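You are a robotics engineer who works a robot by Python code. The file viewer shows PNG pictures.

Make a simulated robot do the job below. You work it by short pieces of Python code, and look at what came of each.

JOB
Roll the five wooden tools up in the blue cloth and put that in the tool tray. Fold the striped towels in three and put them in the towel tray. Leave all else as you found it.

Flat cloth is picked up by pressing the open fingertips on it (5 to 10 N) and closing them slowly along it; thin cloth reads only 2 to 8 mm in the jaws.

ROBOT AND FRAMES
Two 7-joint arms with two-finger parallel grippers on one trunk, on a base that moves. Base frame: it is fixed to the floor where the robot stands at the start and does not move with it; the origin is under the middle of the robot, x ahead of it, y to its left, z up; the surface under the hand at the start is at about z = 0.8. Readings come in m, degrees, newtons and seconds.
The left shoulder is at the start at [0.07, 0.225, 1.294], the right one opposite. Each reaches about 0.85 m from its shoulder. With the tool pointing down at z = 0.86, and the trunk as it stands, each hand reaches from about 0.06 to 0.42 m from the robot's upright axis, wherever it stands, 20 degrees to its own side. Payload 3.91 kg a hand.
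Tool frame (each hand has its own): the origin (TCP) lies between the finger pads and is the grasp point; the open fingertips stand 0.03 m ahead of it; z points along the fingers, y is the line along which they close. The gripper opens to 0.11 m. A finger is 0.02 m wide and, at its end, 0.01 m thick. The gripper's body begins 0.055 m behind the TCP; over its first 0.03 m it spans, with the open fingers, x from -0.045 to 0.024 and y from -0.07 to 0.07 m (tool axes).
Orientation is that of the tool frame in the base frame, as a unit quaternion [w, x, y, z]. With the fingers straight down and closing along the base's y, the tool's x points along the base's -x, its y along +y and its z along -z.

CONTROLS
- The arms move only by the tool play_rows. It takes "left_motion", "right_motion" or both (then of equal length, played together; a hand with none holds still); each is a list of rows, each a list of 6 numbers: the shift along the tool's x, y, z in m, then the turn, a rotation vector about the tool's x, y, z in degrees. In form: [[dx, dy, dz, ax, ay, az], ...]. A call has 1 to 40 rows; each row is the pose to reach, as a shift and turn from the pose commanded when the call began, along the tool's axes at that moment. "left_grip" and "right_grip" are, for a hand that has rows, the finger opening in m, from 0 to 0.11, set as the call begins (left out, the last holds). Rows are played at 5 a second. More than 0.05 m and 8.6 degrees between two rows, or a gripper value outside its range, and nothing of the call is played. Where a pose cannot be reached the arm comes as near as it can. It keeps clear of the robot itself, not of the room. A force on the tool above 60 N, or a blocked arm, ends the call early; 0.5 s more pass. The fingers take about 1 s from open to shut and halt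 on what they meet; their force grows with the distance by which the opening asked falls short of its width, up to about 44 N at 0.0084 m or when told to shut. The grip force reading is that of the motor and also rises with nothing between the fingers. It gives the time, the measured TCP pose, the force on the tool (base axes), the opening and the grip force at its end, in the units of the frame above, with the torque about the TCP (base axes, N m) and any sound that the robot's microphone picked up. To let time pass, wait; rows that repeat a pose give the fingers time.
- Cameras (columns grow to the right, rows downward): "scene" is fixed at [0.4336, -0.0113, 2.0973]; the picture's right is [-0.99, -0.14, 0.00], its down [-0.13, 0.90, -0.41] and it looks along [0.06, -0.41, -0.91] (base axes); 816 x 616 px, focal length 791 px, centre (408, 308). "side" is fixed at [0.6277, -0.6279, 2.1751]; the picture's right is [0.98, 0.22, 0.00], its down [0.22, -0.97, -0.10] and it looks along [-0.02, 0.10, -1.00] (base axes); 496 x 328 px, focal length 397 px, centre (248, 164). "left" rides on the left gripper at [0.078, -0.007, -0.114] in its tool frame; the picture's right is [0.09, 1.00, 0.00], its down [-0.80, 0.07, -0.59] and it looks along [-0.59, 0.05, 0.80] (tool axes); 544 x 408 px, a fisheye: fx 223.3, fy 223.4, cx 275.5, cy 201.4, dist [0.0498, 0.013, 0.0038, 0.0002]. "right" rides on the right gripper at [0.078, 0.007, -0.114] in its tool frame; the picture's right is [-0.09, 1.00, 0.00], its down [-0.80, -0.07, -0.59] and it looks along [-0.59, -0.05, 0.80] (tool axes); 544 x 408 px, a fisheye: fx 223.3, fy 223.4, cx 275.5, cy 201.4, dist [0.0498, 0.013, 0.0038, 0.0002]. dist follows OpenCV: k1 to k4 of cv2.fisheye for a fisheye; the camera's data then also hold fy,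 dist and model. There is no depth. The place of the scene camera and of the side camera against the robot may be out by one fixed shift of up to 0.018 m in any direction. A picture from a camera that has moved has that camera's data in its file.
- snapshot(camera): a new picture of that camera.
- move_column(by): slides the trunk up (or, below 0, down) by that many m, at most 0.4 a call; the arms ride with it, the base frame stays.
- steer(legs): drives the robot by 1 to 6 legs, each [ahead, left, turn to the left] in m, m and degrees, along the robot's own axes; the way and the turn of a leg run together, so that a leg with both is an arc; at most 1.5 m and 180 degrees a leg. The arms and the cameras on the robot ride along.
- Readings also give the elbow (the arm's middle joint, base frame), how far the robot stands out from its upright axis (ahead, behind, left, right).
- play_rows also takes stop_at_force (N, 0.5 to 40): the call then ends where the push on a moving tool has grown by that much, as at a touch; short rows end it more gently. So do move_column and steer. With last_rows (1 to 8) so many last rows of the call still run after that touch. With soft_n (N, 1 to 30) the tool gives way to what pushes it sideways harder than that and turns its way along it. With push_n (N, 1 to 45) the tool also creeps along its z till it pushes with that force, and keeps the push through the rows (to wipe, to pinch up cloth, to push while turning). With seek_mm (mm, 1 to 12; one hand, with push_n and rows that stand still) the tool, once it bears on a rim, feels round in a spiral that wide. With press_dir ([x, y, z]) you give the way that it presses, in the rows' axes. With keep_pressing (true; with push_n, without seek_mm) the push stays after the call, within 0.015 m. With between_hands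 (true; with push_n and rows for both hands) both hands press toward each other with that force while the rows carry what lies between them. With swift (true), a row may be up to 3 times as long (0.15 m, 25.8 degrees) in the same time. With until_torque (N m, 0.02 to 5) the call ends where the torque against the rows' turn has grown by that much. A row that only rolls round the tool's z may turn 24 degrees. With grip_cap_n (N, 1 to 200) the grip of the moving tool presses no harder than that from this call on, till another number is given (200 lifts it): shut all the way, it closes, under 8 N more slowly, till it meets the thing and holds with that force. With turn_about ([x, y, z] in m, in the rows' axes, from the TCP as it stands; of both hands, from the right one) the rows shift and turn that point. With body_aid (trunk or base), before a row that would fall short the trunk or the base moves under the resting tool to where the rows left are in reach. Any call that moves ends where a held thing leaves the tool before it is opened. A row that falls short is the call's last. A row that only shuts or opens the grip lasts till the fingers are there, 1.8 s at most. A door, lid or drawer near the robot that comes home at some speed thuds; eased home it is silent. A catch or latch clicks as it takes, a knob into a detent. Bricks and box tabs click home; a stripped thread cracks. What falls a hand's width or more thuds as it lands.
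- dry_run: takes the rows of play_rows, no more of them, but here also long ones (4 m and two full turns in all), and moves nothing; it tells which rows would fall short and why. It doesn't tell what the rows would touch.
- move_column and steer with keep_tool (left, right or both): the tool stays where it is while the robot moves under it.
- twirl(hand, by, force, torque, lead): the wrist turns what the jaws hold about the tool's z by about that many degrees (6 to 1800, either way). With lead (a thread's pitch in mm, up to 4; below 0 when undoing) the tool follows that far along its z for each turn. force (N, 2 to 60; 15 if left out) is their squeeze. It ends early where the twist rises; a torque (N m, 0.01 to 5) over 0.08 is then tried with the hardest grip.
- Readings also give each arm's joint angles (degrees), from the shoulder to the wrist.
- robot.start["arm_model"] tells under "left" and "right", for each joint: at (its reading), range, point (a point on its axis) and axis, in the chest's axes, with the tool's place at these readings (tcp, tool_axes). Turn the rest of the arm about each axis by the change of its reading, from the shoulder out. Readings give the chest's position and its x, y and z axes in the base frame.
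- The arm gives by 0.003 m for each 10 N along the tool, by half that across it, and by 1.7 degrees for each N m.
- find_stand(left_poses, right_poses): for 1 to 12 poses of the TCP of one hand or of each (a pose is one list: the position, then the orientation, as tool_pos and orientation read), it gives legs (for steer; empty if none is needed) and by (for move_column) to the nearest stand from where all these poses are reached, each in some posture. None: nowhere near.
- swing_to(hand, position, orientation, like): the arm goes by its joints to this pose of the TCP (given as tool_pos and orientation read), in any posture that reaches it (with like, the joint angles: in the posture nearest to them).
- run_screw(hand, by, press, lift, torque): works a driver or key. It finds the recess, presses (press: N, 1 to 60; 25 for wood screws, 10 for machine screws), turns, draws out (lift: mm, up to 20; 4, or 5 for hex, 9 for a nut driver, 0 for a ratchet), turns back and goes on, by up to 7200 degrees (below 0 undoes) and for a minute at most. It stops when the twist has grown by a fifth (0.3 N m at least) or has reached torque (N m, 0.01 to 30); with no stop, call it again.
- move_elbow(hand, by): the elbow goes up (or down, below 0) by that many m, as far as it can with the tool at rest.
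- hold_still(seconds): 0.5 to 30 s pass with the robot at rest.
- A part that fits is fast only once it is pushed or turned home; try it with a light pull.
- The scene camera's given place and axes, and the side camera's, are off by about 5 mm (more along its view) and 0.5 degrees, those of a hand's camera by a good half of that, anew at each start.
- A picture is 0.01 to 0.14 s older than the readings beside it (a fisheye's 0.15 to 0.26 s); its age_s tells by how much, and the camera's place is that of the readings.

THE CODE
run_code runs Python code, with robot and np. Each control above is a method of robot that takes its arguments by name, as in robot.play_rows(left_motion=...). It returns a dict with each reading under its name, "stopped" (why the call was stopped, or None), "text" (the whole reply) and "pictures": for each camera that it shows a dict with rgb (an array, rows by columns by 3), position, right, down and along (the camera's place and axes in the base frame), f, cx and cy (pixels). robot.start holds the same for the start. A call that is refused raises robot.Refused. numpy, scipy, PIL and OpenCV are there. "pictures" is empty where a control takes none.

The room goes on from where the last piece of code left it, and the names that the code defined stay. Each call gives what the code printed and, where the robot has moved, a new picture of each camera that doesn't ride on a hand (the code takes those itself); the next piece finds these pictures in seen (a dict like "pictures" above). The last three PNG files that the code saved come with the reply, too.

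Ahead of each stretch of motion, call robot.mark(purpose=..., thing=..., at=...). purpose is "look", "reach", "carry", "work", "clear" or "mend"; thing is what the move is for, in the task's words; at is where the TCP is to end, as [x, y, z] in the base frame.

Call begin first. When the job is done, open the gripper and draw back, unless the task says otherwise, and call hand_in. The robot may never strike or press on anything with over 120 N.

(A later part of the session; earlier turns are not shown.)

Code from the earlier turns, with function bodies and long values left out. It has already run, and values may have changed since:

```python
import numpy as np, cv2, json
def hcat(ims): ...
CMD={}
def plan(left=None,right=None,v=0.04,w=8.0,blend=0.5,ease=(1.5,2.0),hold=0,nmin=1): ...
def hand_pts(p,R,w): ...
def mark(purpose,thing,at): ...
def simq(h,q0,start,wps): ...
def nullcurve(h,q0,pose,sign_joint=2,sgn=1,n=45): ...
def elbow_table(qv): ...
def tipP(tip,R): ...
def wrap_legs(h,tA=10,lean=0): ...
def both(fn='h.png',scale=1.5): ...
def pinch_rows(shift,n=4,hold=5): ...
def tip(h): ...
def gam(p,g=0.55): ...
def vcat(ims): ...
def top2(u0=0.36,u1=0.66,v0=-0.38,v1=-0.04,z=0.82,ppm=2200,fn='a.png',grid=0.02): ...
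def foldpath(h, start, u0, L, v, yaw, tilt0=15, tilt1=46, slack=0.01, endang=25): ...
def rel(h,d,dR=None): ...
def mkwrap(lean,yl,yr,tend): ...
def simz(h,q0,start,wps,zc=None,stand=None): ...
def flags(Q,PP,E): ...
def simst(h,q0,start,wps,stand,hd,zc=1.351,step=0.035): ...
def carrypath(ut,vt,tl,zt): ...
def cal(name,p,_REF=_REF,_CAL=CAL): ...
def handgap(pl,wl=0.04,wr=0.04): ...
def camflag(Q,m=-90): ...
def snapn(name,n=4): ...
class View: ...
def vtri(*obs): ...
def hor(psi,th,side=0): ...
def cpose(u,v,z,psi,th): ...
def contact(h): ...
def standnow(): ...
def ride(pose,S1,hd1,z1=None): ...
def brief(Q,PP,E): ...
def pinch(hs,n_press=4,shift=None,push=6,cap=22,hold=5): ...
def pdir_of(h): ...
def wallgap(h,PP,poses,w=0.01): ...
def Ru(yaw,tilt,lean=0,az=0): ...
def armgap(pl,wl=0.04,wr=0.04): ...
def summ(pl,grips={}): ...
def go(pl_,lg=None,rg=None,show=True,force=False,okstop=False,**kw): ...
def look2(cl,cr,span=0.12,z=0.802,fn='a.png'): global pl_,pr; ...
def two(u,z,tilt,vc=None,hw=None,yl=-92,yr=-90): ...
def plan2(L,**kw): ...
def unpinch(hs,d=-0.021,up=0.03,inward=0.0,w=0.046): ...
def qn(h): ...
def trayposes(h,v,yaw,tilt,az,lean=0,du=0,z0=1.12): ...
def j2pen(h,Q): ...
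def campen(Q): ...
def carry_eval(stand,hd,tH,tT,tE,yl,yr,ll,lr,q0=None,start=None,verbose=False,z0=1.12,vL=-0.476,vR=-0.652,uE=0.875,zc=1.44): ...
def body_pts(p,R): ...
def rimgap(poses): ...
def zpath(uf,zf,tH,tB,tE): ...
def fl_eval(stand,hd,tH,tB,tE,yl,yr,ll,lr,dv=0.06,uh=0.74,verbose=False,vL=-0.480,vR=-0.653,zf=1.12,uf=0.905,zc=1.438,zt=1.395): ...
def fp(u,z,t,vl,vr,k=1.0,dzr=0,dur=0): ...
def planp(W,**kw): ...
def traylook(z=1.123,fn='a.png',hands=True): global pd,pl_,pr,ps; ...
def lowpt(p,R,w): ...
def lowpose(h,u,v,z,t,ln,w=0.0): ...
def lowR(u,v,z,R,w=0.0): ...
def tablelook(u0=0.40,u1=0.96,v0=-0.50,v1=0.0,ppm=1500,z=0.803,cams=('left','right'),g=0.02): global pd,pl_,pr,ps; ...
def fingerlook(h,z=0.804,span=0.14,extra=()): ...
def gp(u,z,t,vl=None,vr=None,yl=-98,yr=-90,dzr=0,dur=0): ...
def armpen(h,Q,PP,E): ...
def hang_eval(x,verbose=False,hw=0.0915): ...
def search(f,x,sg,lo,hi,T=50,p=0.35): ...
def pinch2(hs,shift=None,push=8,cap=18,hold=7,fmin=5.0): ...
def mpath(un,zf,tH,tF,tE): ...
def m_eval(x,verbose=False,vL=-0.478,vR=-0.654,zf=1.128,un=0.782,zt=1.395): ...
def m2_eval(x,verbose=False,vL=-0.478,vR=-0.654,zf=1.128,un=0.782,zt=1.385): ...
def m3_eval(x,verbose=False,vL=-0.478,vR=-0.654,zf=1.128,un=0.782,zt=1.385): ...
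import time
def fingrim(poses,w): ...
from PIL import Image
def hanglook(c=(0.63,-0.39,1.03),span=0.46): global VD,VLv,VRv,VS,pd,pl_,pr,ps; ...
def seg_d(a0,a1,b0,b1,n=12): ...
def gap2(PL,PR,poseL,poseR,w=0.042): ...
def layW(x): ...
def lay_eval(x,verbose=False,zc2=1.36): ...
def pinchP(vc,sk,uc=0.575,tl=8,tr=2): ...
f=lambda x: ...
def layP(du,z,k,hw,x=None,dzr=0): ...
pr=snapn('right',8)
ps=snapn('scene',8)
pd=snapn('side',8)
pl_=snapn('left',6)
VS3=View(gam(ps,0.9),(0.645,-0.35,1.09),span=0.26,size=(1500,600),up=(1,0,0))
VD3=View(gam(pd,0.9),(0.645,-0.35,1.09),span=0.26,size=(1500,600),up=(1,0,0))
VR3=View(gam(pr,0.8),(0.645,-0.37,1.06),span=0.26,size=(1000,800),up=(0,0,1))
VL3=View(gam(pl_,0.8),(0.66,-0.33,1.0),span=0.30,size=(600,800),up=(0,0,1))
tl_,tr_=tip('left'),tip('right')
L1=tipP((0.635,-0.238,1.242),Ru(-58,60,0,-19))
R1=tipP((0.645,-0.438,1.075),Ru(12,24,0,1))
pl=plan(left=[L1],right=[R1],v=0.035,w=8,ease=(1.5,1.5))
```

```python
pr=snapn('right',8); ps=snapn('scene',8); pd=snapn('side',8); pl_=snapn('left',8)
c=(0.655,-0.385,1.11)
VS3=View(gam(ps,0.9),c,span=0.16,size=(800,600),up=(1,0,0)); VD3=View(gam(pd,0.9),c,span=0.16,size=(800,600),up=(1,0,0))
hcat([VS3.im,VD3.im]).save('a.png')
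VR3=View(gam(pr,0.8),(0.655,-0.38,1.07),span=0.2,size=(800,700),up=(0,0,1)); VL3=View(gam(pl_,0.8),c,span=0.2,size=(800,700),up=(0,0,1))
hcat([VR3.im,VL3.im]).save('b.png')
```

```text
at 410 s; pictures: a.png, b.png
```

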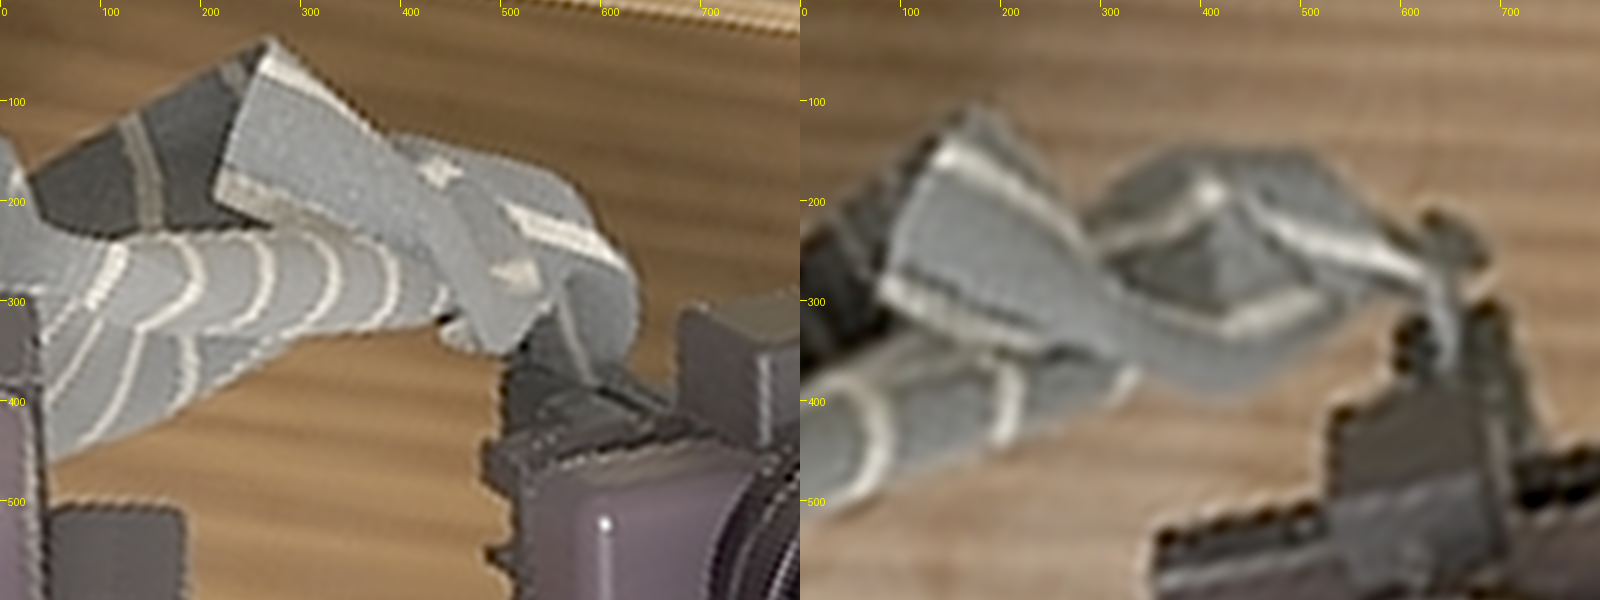

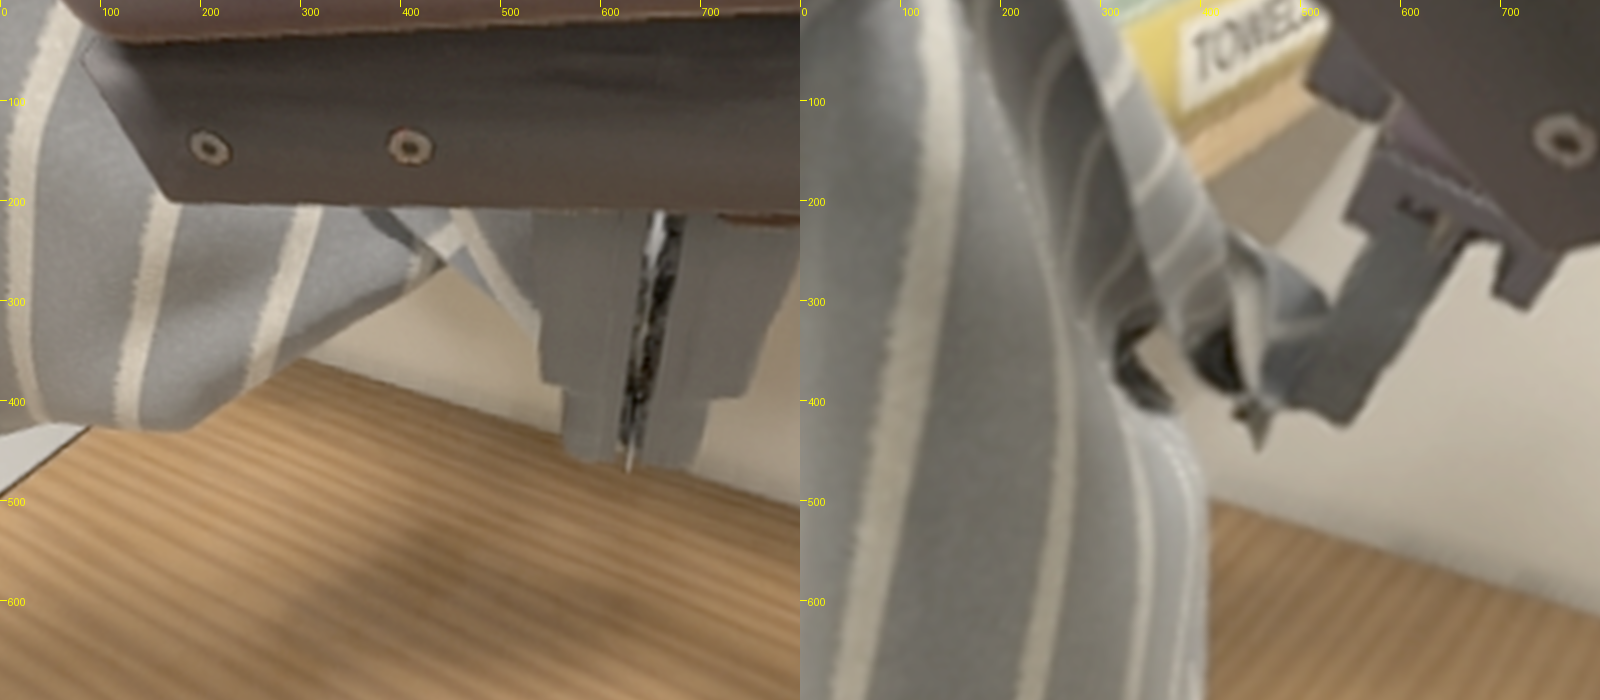

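```python
s0,h0,z0=standnow()
for pos in((0.55,-0.42,1.0),(0.56,-0.38,0.93)):
 for az in(0,20,40):
  for t in (50,70,90):
    W=[tipP((0.60,-0.45,1.06),Ru(6,(24+t)/2,0,az/2)),tipP(pos,Ru(0,t,0,az))]
    a=simst('right',qn('right'),CMD['right'],W,s0,h0,z0,step=0.025)
    print(pos,az,t,brief(*a),'J4<%.0f'%a[0][:,3].max(),'bz %.3f'%(hand_pts(*W[-1],0.04)[1][:,2].min()-0.8))
```

```text
(0.55, -0.42, 1.0) 0 50 [  8.  49. -76. 121.  55. -51.  31.] J2>6 J6>-84 |J5|<55 J4>120 ev -0.73 sh 0.142 J4<127 bz 0.208
(0.55, -0.42, 1.0) 0 70 [ -1.  42. -76. 109.  69. -22.  25.] J2>9 J6>-82 |J5|<69 J4>109 ev -0.73 sh 0.141 J4<128 bz 0.152
(0.55, -0.42, 1.0) 0 90 [ -3.  32. -76.  90.  77.   2.  33.] J2>9 J6>-81 |J5|<77 J4>90 ev -0.73 sh 0.137 J4<126 bz 0.102
(0.55, -0.42, 1.0) 20 50 [-33.  30. -15. 124.  -3. -34.  20.] J2>1 J6>-84 |J5|<44 J4>119 ev -0.64 sh 0.141 J4<127 bz 0.208
(0.55, -0.42, 1.0) 20 70 [-33.  39. -28. 115.  18.  -3.  20.] J2>5 J6>-81 |J5|<42 J4>115 ev -0.69 sh 0.141 J4<128 bz 0.152
(0.55, -0.42, 1.0) 20 90 [-26.  36. -38.  98.  32.  25.  25.] J2>6 J6>-81 |J5|<42 J4>98 ev -0.70 sh 0.137 J4<127 bz 0.102
(0.55, -0.42, 1.0) 40 50 [-21. -13.  26. 115. -70. -42.   1.] J2>-14 J6>-85 |J5|<70 J4>115 ev -0.47 sh 0.139 J4<123 bz 0.208
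(0.55, -0.42, 1.0) 40 70 [-32.  13.  10. 108. -45.  -0.   3.] J2>-1 J6>-83 |J5|<45 J4>108 ev -0.57 sh 0.137 J4<125 bz 0.152
(0.55, -0.42, 1.0) 40 90 [-29.  26.  -6.  95. -25.  34.   6.] J2>1 J6>-82 |J5|<44 J4>95 ev -0.62 sh 0.135 J4<126 bz 0.102
(0.56, -0.38, 0.93) 0 50 [ 13.  38. -83. 104.  53. -48.  38.] J2>6 J6>-84 |J5|<53 J4>104 ev -0.71 sh 0.142 J4<125 bz 0.138
(0.56, -0.38, 0.93) 0 70 [  1.  29. -78.  90.  66. -18.  31.] J2>9 J6>-82 |J5|<66 J4>90 ev -0.73 sh 0.141 J4<128 bz 0.082
(0.56, -0.38, 0.93) 0 90 [ -1.  17. -75.  64.  77.   7.  42.] J2>9 J6>-81 |J5|<77 J4>64 ev -0.73 sh 0.137 J4<126 bz 0.032
(0.56, -0.38, 0.93) 20 50 [-22.  28. -30. 109.   8. -28.  17.] J2>1 J6>-84 |J5|<44 J4>109 ev -0.64 sh 0.141 J4<125 bz 0.138
(0.56, -0.38, 0.93) 20 70 [-23.  29. -36.  98.  20.   3.  17.] J2>5 J6>-81 |J5|<42 J4>98 ev -0.68 sh 0.141 J4<128 bz 0.082
(0.56, -0.38, 0.93) 20 90 [-17.  23. -42.  79.  32.  32.  24.] J2>6 J6>-81 |J5|<42 J4>79 ev -0.70 sh 0.137 J4<127 bz 0.032
(0.56, -0.38, 0.93) 40 50 [-24.  -3.   9. 104. -45. -32.  -8.] J2>-10 J6>-85 |J5|<54 J4>104 ev -0.48 sh 0.139 J4<123 bz 0.138
(0.56, -0.38, 0.93) 40 70 [-26.  11.   0.  94. -37.   4.  -5.] J2>-1 J6>-83 |J5|<45 J4>94 ev -0.56 sh 0.137 J4<125 bz 0.082
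(0.56, -0.38, 0.93) 40 90 [-18.  21. -16.  77. -23.  40.  -0.] J2>1 J6>-82 |J5|<44 J4>77 ev -0.62 sh 0.135 J4<126 bz 0.032
at 410 s; pictures: none, as the robot has not moved
```

```python
pl=plan(right=[tipP((0.61,-0.455,1.06),Ru(6,42,0,20)),tipP((0.55,-0.42,1.0),Ru(0,70,0,42))],v=0.03,ease=(3,2))
pl['right']=[CMD['right']]*2+pl['right']
summ(dict(pl,left=[CMD['left']]*len(pl['right'])),{'left':0.002,'right':0.036})
mark('mend','grey striped towel: let the twisted corner go, to grip afresh',pl['right'][-1][0])
r=go(pl,rg=0.036)
time.sleep(2.0)
hanglook(c=(0.65,-0.26,1.03),span=0.5)
```

```text
check right 12 rows {'shelf': 0.06, 'wall': 0.075, 'back': 0.295, 'body_z': 0.152, 'tip_z': 0.191, 'err': 0.0} q_end [-28.   2.  19. 106. -58.  -6.  -3.]
 check left 12 rows {'shelf': 0.117, 'wall': 0.45, 'back': 0.318, 'body_z': 0.32, 'tip_z': 0.429, 'err': 0.0} q_end [ 16.  29. -33. 134. -26. -72.  -0.]
     right minJ2 -3 (J1 4) minJ6 -94 |J5| 58 |J3| 19 J4 106-122 J7 -3..28 elbv -0.518 
     left minJ2 29 (J1 16) minJ6 -72 |J5| 26 |J3| 33 J4 134-134 J7 -0..-0 elbv 0.086 
     gap (np.float64(0.118), 0)
l p [ 0.6103 -0.2289  1.2572] z [ 0.82 -0.28 -0.5 ] y [0.57 0.37 0.74] F [ 1.2  3.5 -3.1] w 0.0019 gf 21.8 q [ 16  30 -33 135 -25 -71   0] elb [0.29 0.09 1.19]
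r p [ 0.5281 -0.4399  1.0118] z [ 0.7   0.63 -0.34] y [-0.67  0.74  0.  ] F [3.3 1.9 0.1] w 0.0358 gf 0.0 q [-29   4  18 107 -57  -5  -2] elb [ 0.07 -0.53  1.16]
t 413.6 chest [ 0.134 -0.277  1.435]
   right joints allow a turn about the tool's z of : [100.0, -200.0]
   stops so far : 1
at 416 s; pictures: scene, side, a.png, b.png
```

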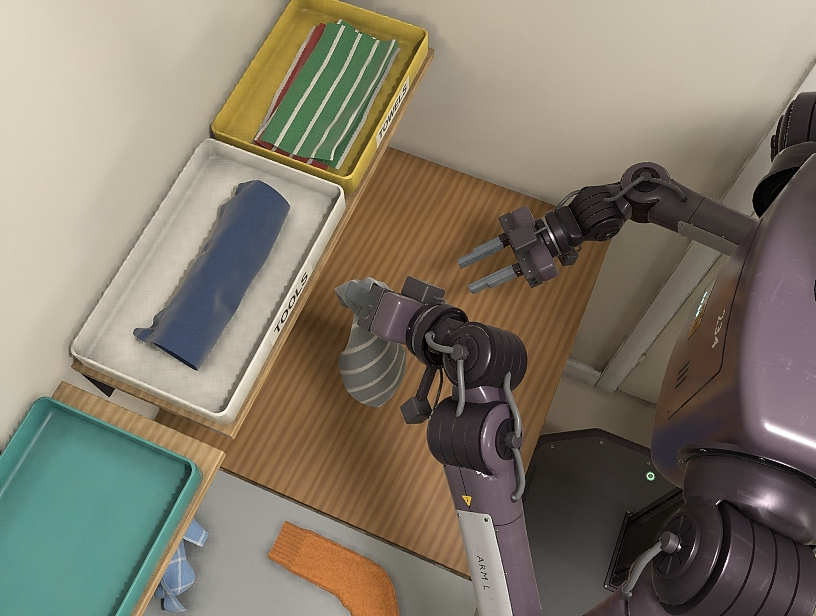

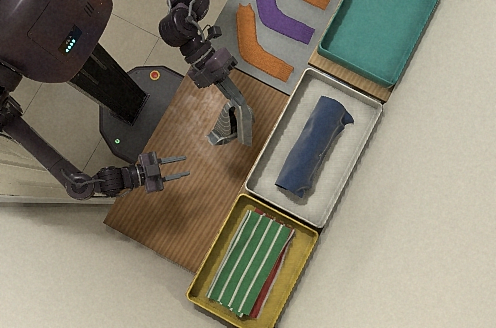

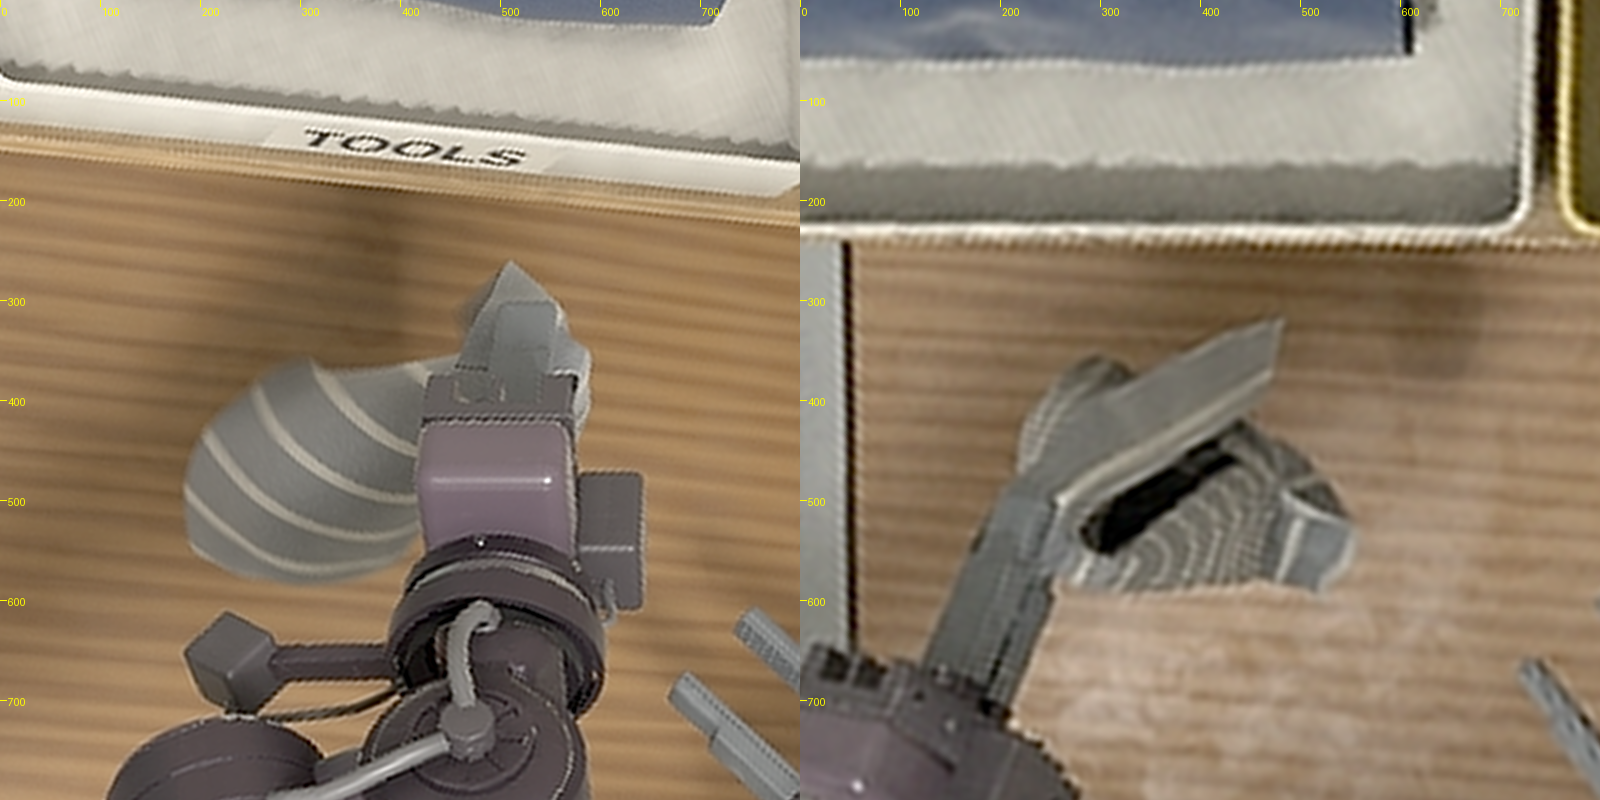

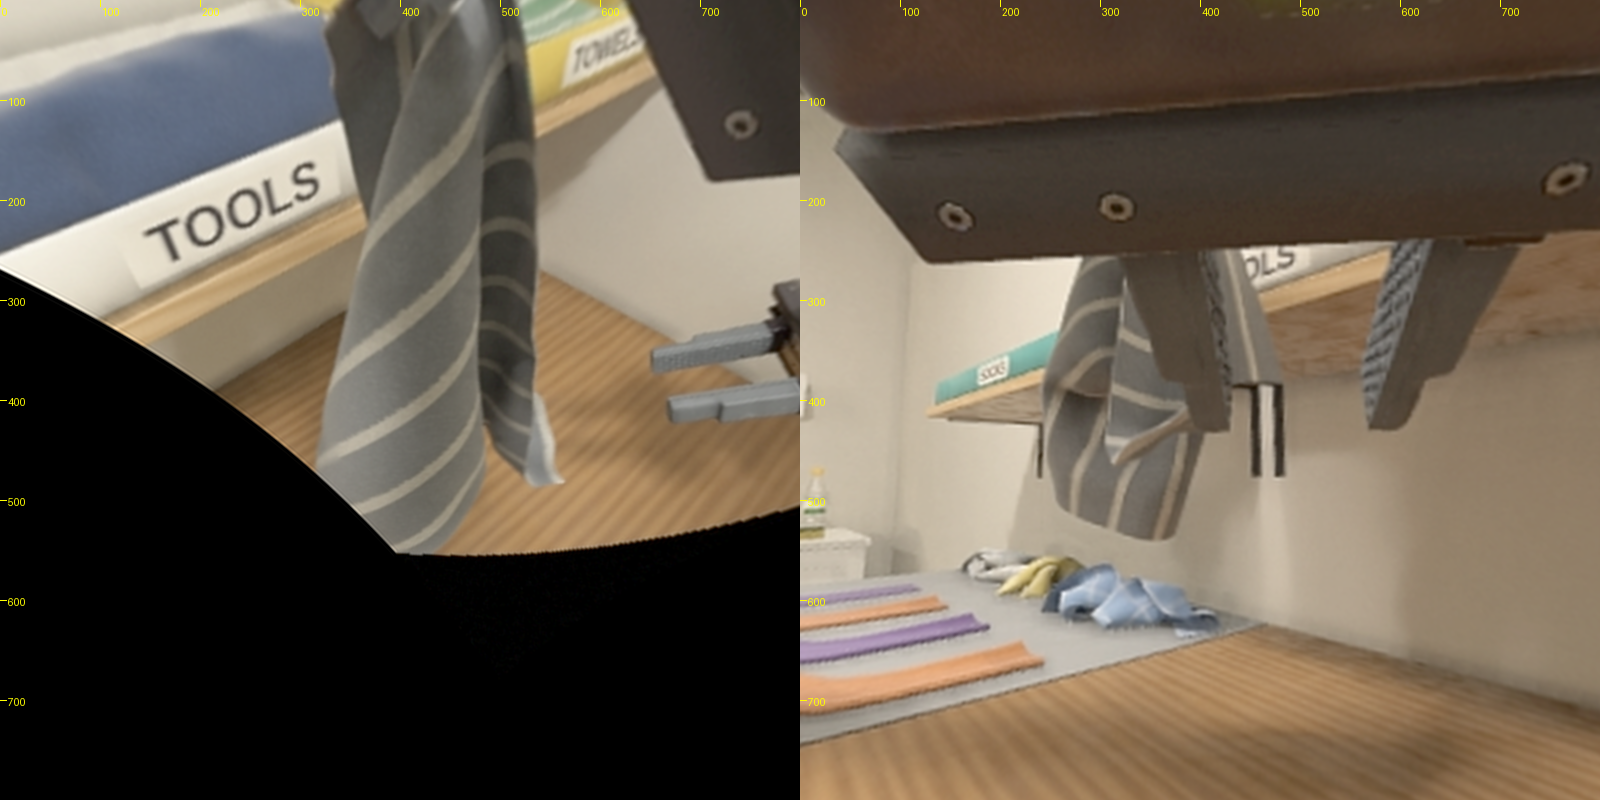

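```python
pr=snapn('right',12); ps=snapn('scene',8); pd=snapn('side',10); pl_=snapn('left',10)
c=(0.645,-0.27,1.0)
VR3=View(gam(pr,0.7),c,span=0.2,size=(800,800),up=(0,0,1)); VL3=View(gam(pl_,0.6),(0.645,-0.27,1.05),span=0.3,size=(800,800),up=(0,0,1))
hcat([VR3.im,VL3.im]).save('a.png')
VS3=View(gam(ps,0.8),(0.645,-0.26,1.05),span=0.2,size=(800,700),up=(1,0,0)); VD3=View(gam(pd,0.6),(0.645,-0.28,1.05),span=0.18,size=(800,700),up=(1,0,0))
hcat([VS3.im,VD3.im]).save('b.png')
```

```text
at 418 s; pictures: a.png, b.png
```

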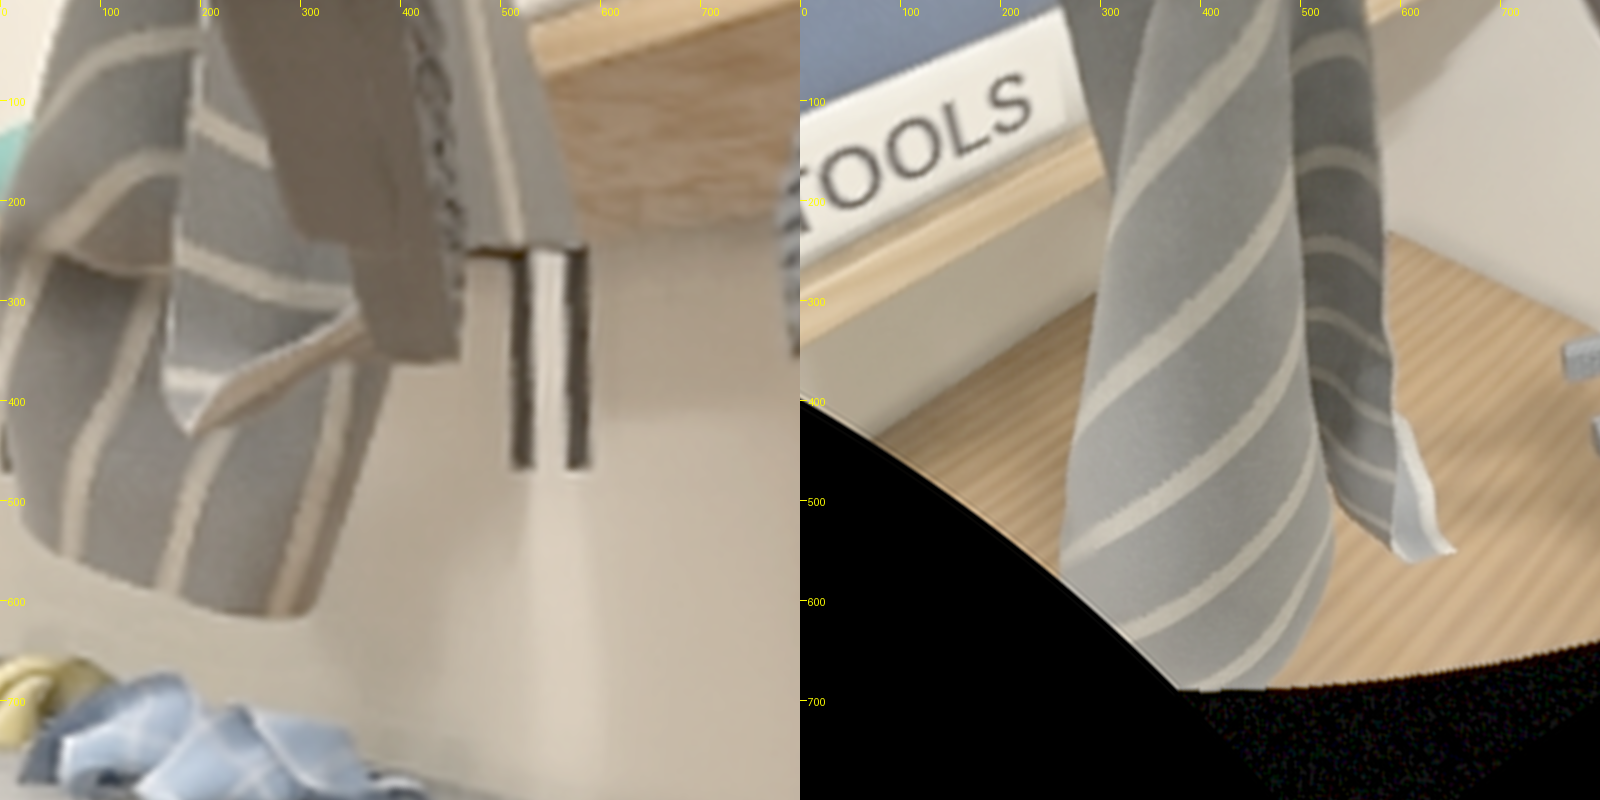

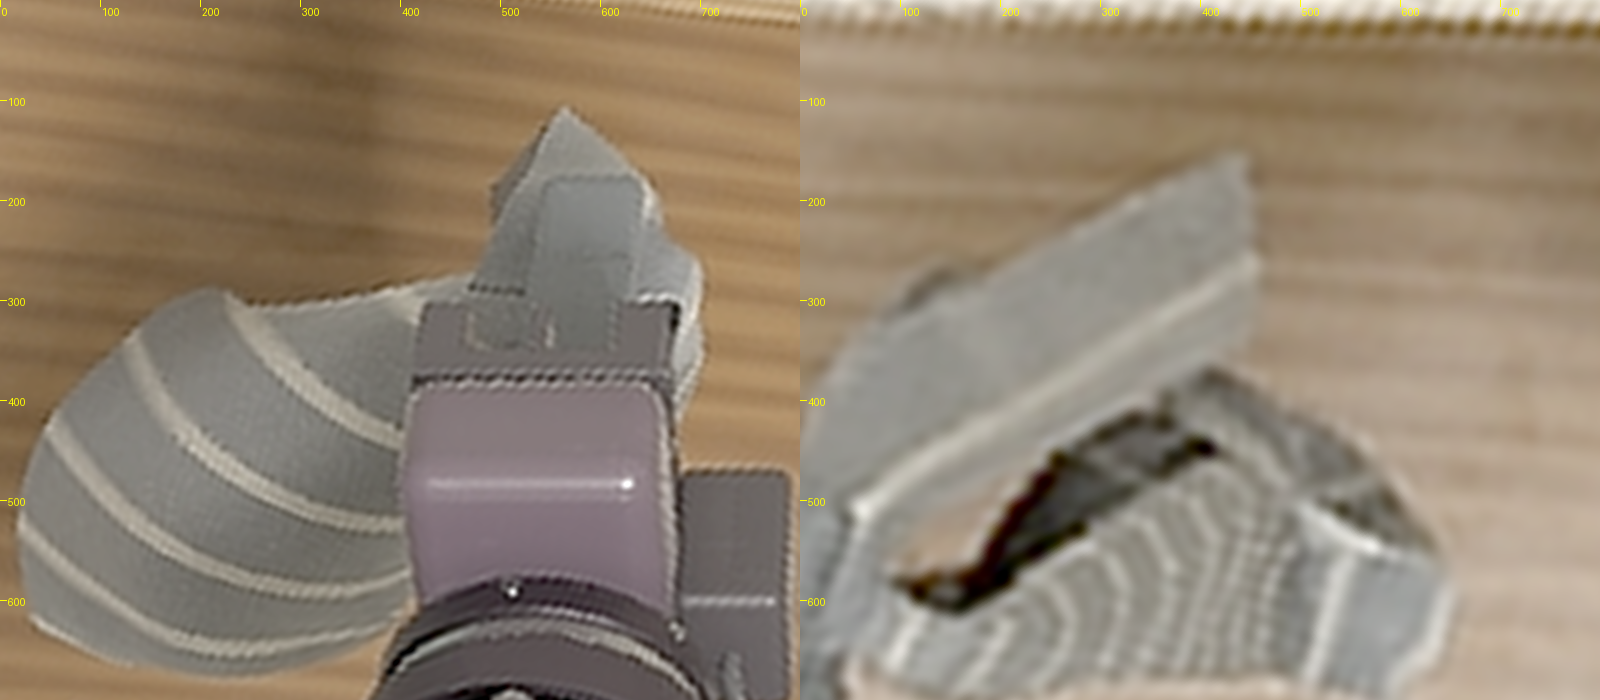

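```python
print('A',vtri((VR3,190,432),(VL3,655,552)),'C',vtri((VR3,585,245),(VD3,440,160)))
s0,h0,z0=standnow()
for yaw in(-150,-175):
  for az in(-30,-50,-70):
    for t in (45,60,75):
        W=[tipP((0.62,-0.26,1.245),Ru(yaw,t,0,az))]
        a=simst('left',qn('left'),CMD['left'],W,s0,h0,z0,step=0.025)
        W2=[tipP((0.66,-0.18,1.16),Ru(yaw,t,0,az)),tipP((0.68,-0.18,1.12),Ru(yaw,t,0,az)),tipP((0.56,-0.18,0.98),Ru(yaw,t*0.8,0,az)),tipP((0.42,-0.18,0.84),Ru(yaw,t*0.6,0,az))]
        b=simst('left',a[0][-1],W[0],W2,s0,h0,z0,step=0.03)
        print(yaw,az,t,brief(*a),'J4<%.0f'%a[0][:,3].max(),'|',brief(*b),'camu %.3f'%hand_pts(*W2[1],0)[1][:,0].max())
```

```text
A (array([ 0.5498, -0.3211,  0.9879]), np.float64(0.002)) C (array([ 0.689 , -0.2897,  1.0418]), np.float64(0.0024))
-150 -30 45 [   3.  -23.  -11.  130.  -43.  -96. -134.] J2>-23 J6>-96 |J5|<84 J4>129 ev -0.17 sh 0.233 J4<134 | [ -42.   -1.  -12.  107.   -2.  -41. -172.] J2>-23 J6>-92 |J5|<41 J4>107 ev -0.17 sh 0.123 E0.005 camu 0.681
-150 -30 60 [ 45.  46. -53. 135. -47. -55. -51.] J2>33 J6>-70 |J5|<47 J4>135 ev 0.11 sh 0.233 J4<135 | [   7.   48.  -87.  104.   26.  -34. -109.] J2>48 J6>-50 |J5|<34 J4>104 ev 0.16 sh 0.135 camu 0.650
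-150 -30 75 [  82.   53. -119.  135.   33.  -49.  -86.] J2>38 J6>-70 |J5|<33 J4>135 ev 0.13 sh 0.228 J4<136 | [  39.   37. -137.   97.   53.  -37.  -90.] J2>37 J6>-44 |J5|<53 J4>97 ev 0.13 sh 0.143 camu 0.643
-150 -50 45 [ 48.  34. -35. 122. -84. -30. -52.] J2>27 J6>-69 |J5|<84 J4>122 ev 0.08 sh 0.222 J4<134 | [  -8.   46.  -54.  106.  -12.  -36. -122.] J2>37 J6>-36 |J5|<79 J4>106 ev 0.13 sh 0.099 camu 0.710
-150 -50 60 [ 45.  55. -49. 130. -42. -25. -67.] J2>35 J6>-68 |J5|<42 J4>130 ev 0.11 sh 0.213 J4<135 | [   5.   53.  -76.  104.    4.  -23. -117.] J2>53 J6>-23 |J5|<38 J4>104 ev 0.18 sh 0.104 camu 0.688
-150 -50 75 [ 53.  66. -78. 131.  -2. -17. -82.] J2>40 J6>-67 |J5|<18 J4>131 ev 0.14 sh 0.197 J4<136 | [  20.   53. -101.  100.   22.  -13. -111.] J2>53 J6>-13 |J5|<22 J4>100 ev 0.18 sh 0.108 camu 0.682
-150 -70 45 [ 54.  39. -40. 113. -78.  -9. -74.] J2>31 J6>-67 |J5|<78 J4>113 ev 0.10 sh 0.201 J4<135 | [   5.   49.  -62.  103.  -26.  -27. -125.] J2>42 J6>-27 |J5|<76 J4>97 ev 0.15 sh 0.070 camu 0.736
-150 -70 60 [ 50.  55. -50. 119. -47.   2. -80.] J2>36 J6>-66 |J5|<47 J4>119 ev 0.12 sh 0.182 J4<135 | [  13.   54.  -76.  101.  -14.  -13. -124.] J2>54 J6>-13 |J5|<45 J4>98 ev 0.19 sh 0.063 camu 0.724
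-150 -70 75 [ 50.  64. -66. 119. -18.  11. -85.] J2>41 J6>-65 |J5|<18 J4>119 ev 0.14 sh 0.158 J4<136 | [  22.   56.  -91.   97.   -1.    0. -121.] J2>56 J6>0 |J5|<17 J4>94 ev 0.19 sh 0.061 camu 0.720
-175 -30 45 [ 68.  35. -59. 126. -84. -40. -41.] J2>15 J6>-71 |J5|<84 J4>126 ev 0.03 sh 0.233 J4<134 | [  19.   48.  -94.  107.   11.  -45. -119.] J2>41 J6>-46 |J5|<77 J4>107 ev 0.14 sh 0.123 camu 0.678
-175 -30 60 [ 55.  49. -63. 135. -45. -53. -71.] J2>33 J6>-71 |J5|<45 J4>135 ev 0.11 sh 0.233 J4<135 | [  16.   48.  -98.  104.   28.  -36. -128.] J2>48 J6>-49 |J5|<32 J4>104 ev 0.16 sh 0.135 camu 0.661
-175 -30 75 [ 107.   40. -144.  135.   41.  -53.  -96.] J2>37 J6>-71 |J5|<41 J4>135 ev 0.13 sh 0.228 J4<136 | [  45.   32. -147.   97.   56.  -41. -109.] J2>32 J6>-48 |J5|<57 J4>97 ev 0.10 sh 0.143 camu 0.650
-175 -50 45 [ 54.  39. -43. 122. -77. -26. -75.] J2>31 J6>-68 |J5|<77 J4>122 ev 0.10 sh 0.220 J4<135 | [   3.   50.  -67.  106.   -9.  -35. -140.] J2>43 J6>-35 |J5|<73 J4>106 ev 0.15 sh 0.099 camu 0.706
-175 -50 60 [ 55.  59. -61. 130. -37. -23. -89.] J2>36 J6>-68 |J5|<37 J4>130 ev 0.12 sh 0.212 J4<136 | [  15.   54.  -89.  104.    8.  -23. -137.] J2>54 J6>-23 |J5|<32 J4>104 ev 0.18 sh 0.104 camu 0.695
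-175 -50 75 [  67.   66.  -94.  131.    4.  -17. -105.] J2>40 J6>-68 |J5|<22 J4>131 ev 0.14 sh 0.197 J4<136 | [  32.   51. -116.   99.   28.  -15. -130.] J2>51 J6>-15 |J5|<28 J4>99 ev 0.18 sh 0.108 camu 0.687
-175 -70 45 [ 62.  45. -51. 114. -70.  -4. -96.] J2>34 J6>-67 |J5|<70 J4>114 ev 0.11 sh 0.197 J4<135 | [  17.   52.  -77.  103.  -21.  -25. -143.] J2>48 J6>-25 |J5|<67 J4>98 ev 0.17 sh 0.070 camu 0.733
-175 -70 60 [  59.   59.  -62.  120.  -41.    4. -102.] J2>38 J6>-66 |J5|<41 J4>120 ev 0.13 sh 0.181 J4<136 | [  23.   55.  -89.  101.   -9.  -12. -144.] J2>55 J6>-12 |J5|<39 J4>99 ev 0.19 sh 0.063 camu 0.727
-175 -70 75 [  63.   65.  -82.  120.  -11.   12. -107.] J2>42 J6>-66 |J5|<18 J4>120 ev 0.15 sh 0.158 J4<136 | [  32.   55. -106.   97.    6.   -0. -141.] J2>55 J6>-0 |J5|<10 J4>95 ev 0.19 sh 0.061 camu 0.723
at 418 s; pictures: none, as the robot has not moved
```

```python
pl=plan(left=[tipP((0.625,-0.25,1.245),Ru(-170,62,0,-45))],v=0.03,w=8,ease=(2,4))
summ(dict(pl,right=[CMD['right']]*len(pl['left'])),{'left':0.002,'right':0.036})
mark('work','grey striped towel: turn its short edge toward the right hand',pl['left'][-1][0])
r=go(pl)
time.sleep(2.0)
hanglook(c=(0.63,-0.27,1.05),span=0.46)
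```

```text
check left 19 rows {'shelf': 0.117, 'wall': 0.453, 'back': 0.317, 'body_z': 0.329, 'tip_z': 0.43, 'err': 0.0} q_end [ 50.  60. -58. 132. -33. -28. -85.]
 check right 19 rows {'shelf': 0.17, 'wall': 0.075, 'back': 0.389, 'body_z': 0.152, 'tip_z': 0.191, 'err': 0.0} q_end [-28.   4.  18. 106. -57.  -5.  -2.]
     left minJ2 31 (J1 17) minJ6 -70 |J5| 33 |J3| 58 J4 132-135 J7 -85..-1 elbv 0.096 
     right minJ2 4 (J1 -28) minJ6 -5 |J5| 57 |J3| 18 J4 106-106 J7 -2..-2 elbv -0.526 
     gap (np.float64(0.238), 2)
l p [ 0.6056 -0.2302  1.26  ] z [ 0.63 -0.62 -0.47] y [-0.63 -0.76  0.15] F [ 0.4  1.8 -2.2] w 0.0019 gf 22.3 q [ 48  60 -56 133 -34 -28 -85] elb [0.33 0.2  1.33]
r p [ 0.5281 -0.4393  1.0119] z [ 0.7   0.63 -0.35] y [-0.67  0.74  0.  ] F [3.3 2.  0. ] w 0.0358 gf 0.1 q [-29   4  18 107 -57  -5  -2] elb [ 0.07 -0.53  1.16]
t 422.0 chest [ 0.134 -0.276  1.435]
   left joints allow a turn about the tool's z of : [90.0, -270.0]
   stops so far : 1
at 424 s; pictures: scene, side, a.png, b.png
```

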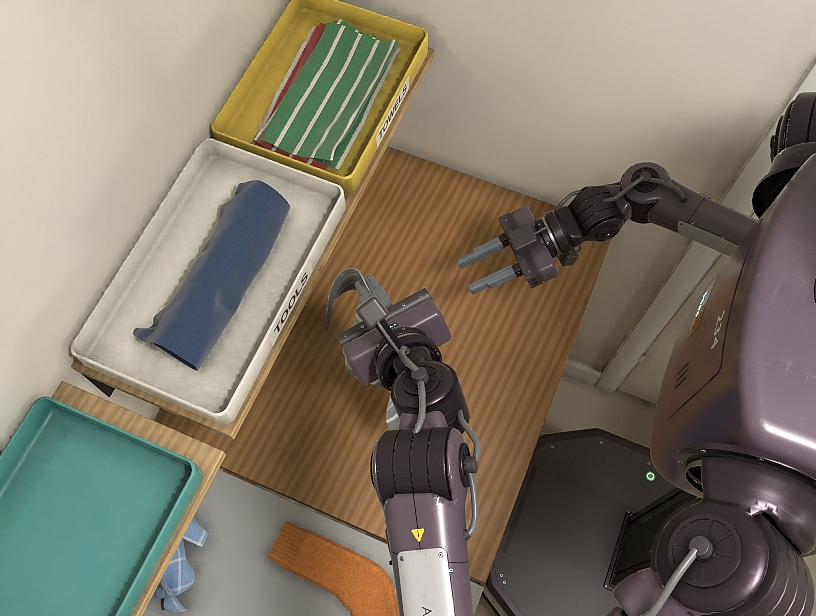

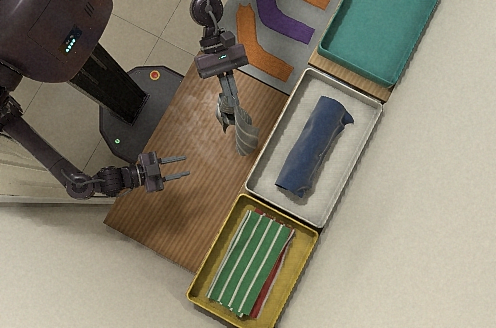

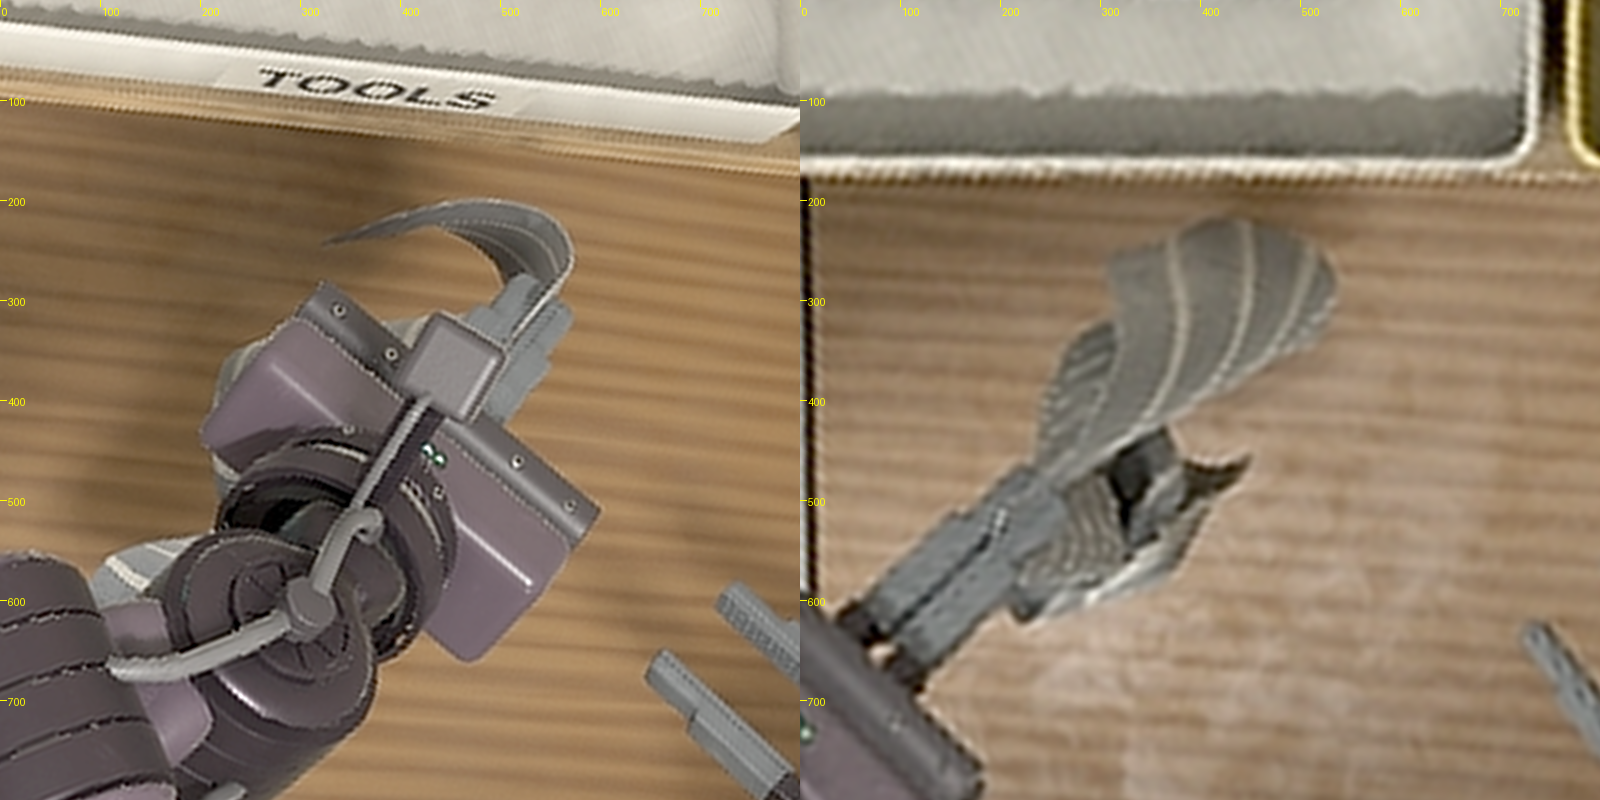

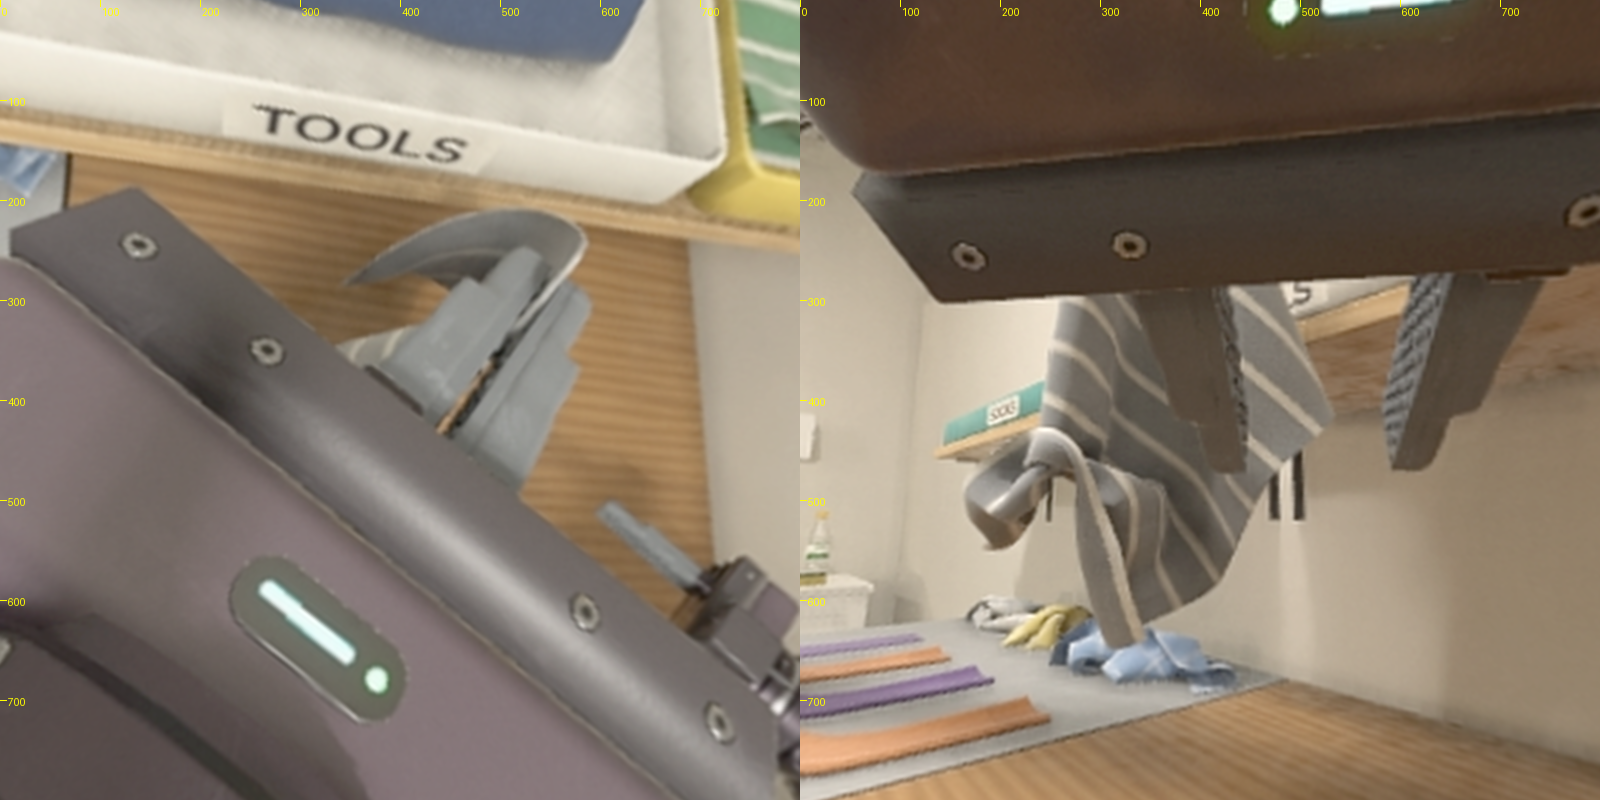

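```python
pr=snapn('right',14); ps=snapn('scene',8); pd=snapn('side',10); pl_=snapn('left',10)
VR3=View(gam(pr,0.6),(0.59,-0.25,0.99),span=0.14,size=(800,800),up=(0,0,1)); VR4=View(gam(pr,0.7),(0.64,-0.27,1.02),span=0.28,size=(800,800),up=(0,0,1))
hcat([VR3.im,VR4.im]).save('a.png')
VS3=View(gam(ps,0.8),(0.62,-0.25,1.05),span=0.22,size=(800,800),up=(1,0,0)); VD3=View(gam(pd,0.6),(0.63,-0.27,1.05),span=0.18,size=(800,800),up=(1,0,0))
hcat([VS3.im,VD3.im]).save('b.png')
```

```text
at 424 s; pictures: a.png, b.png
```

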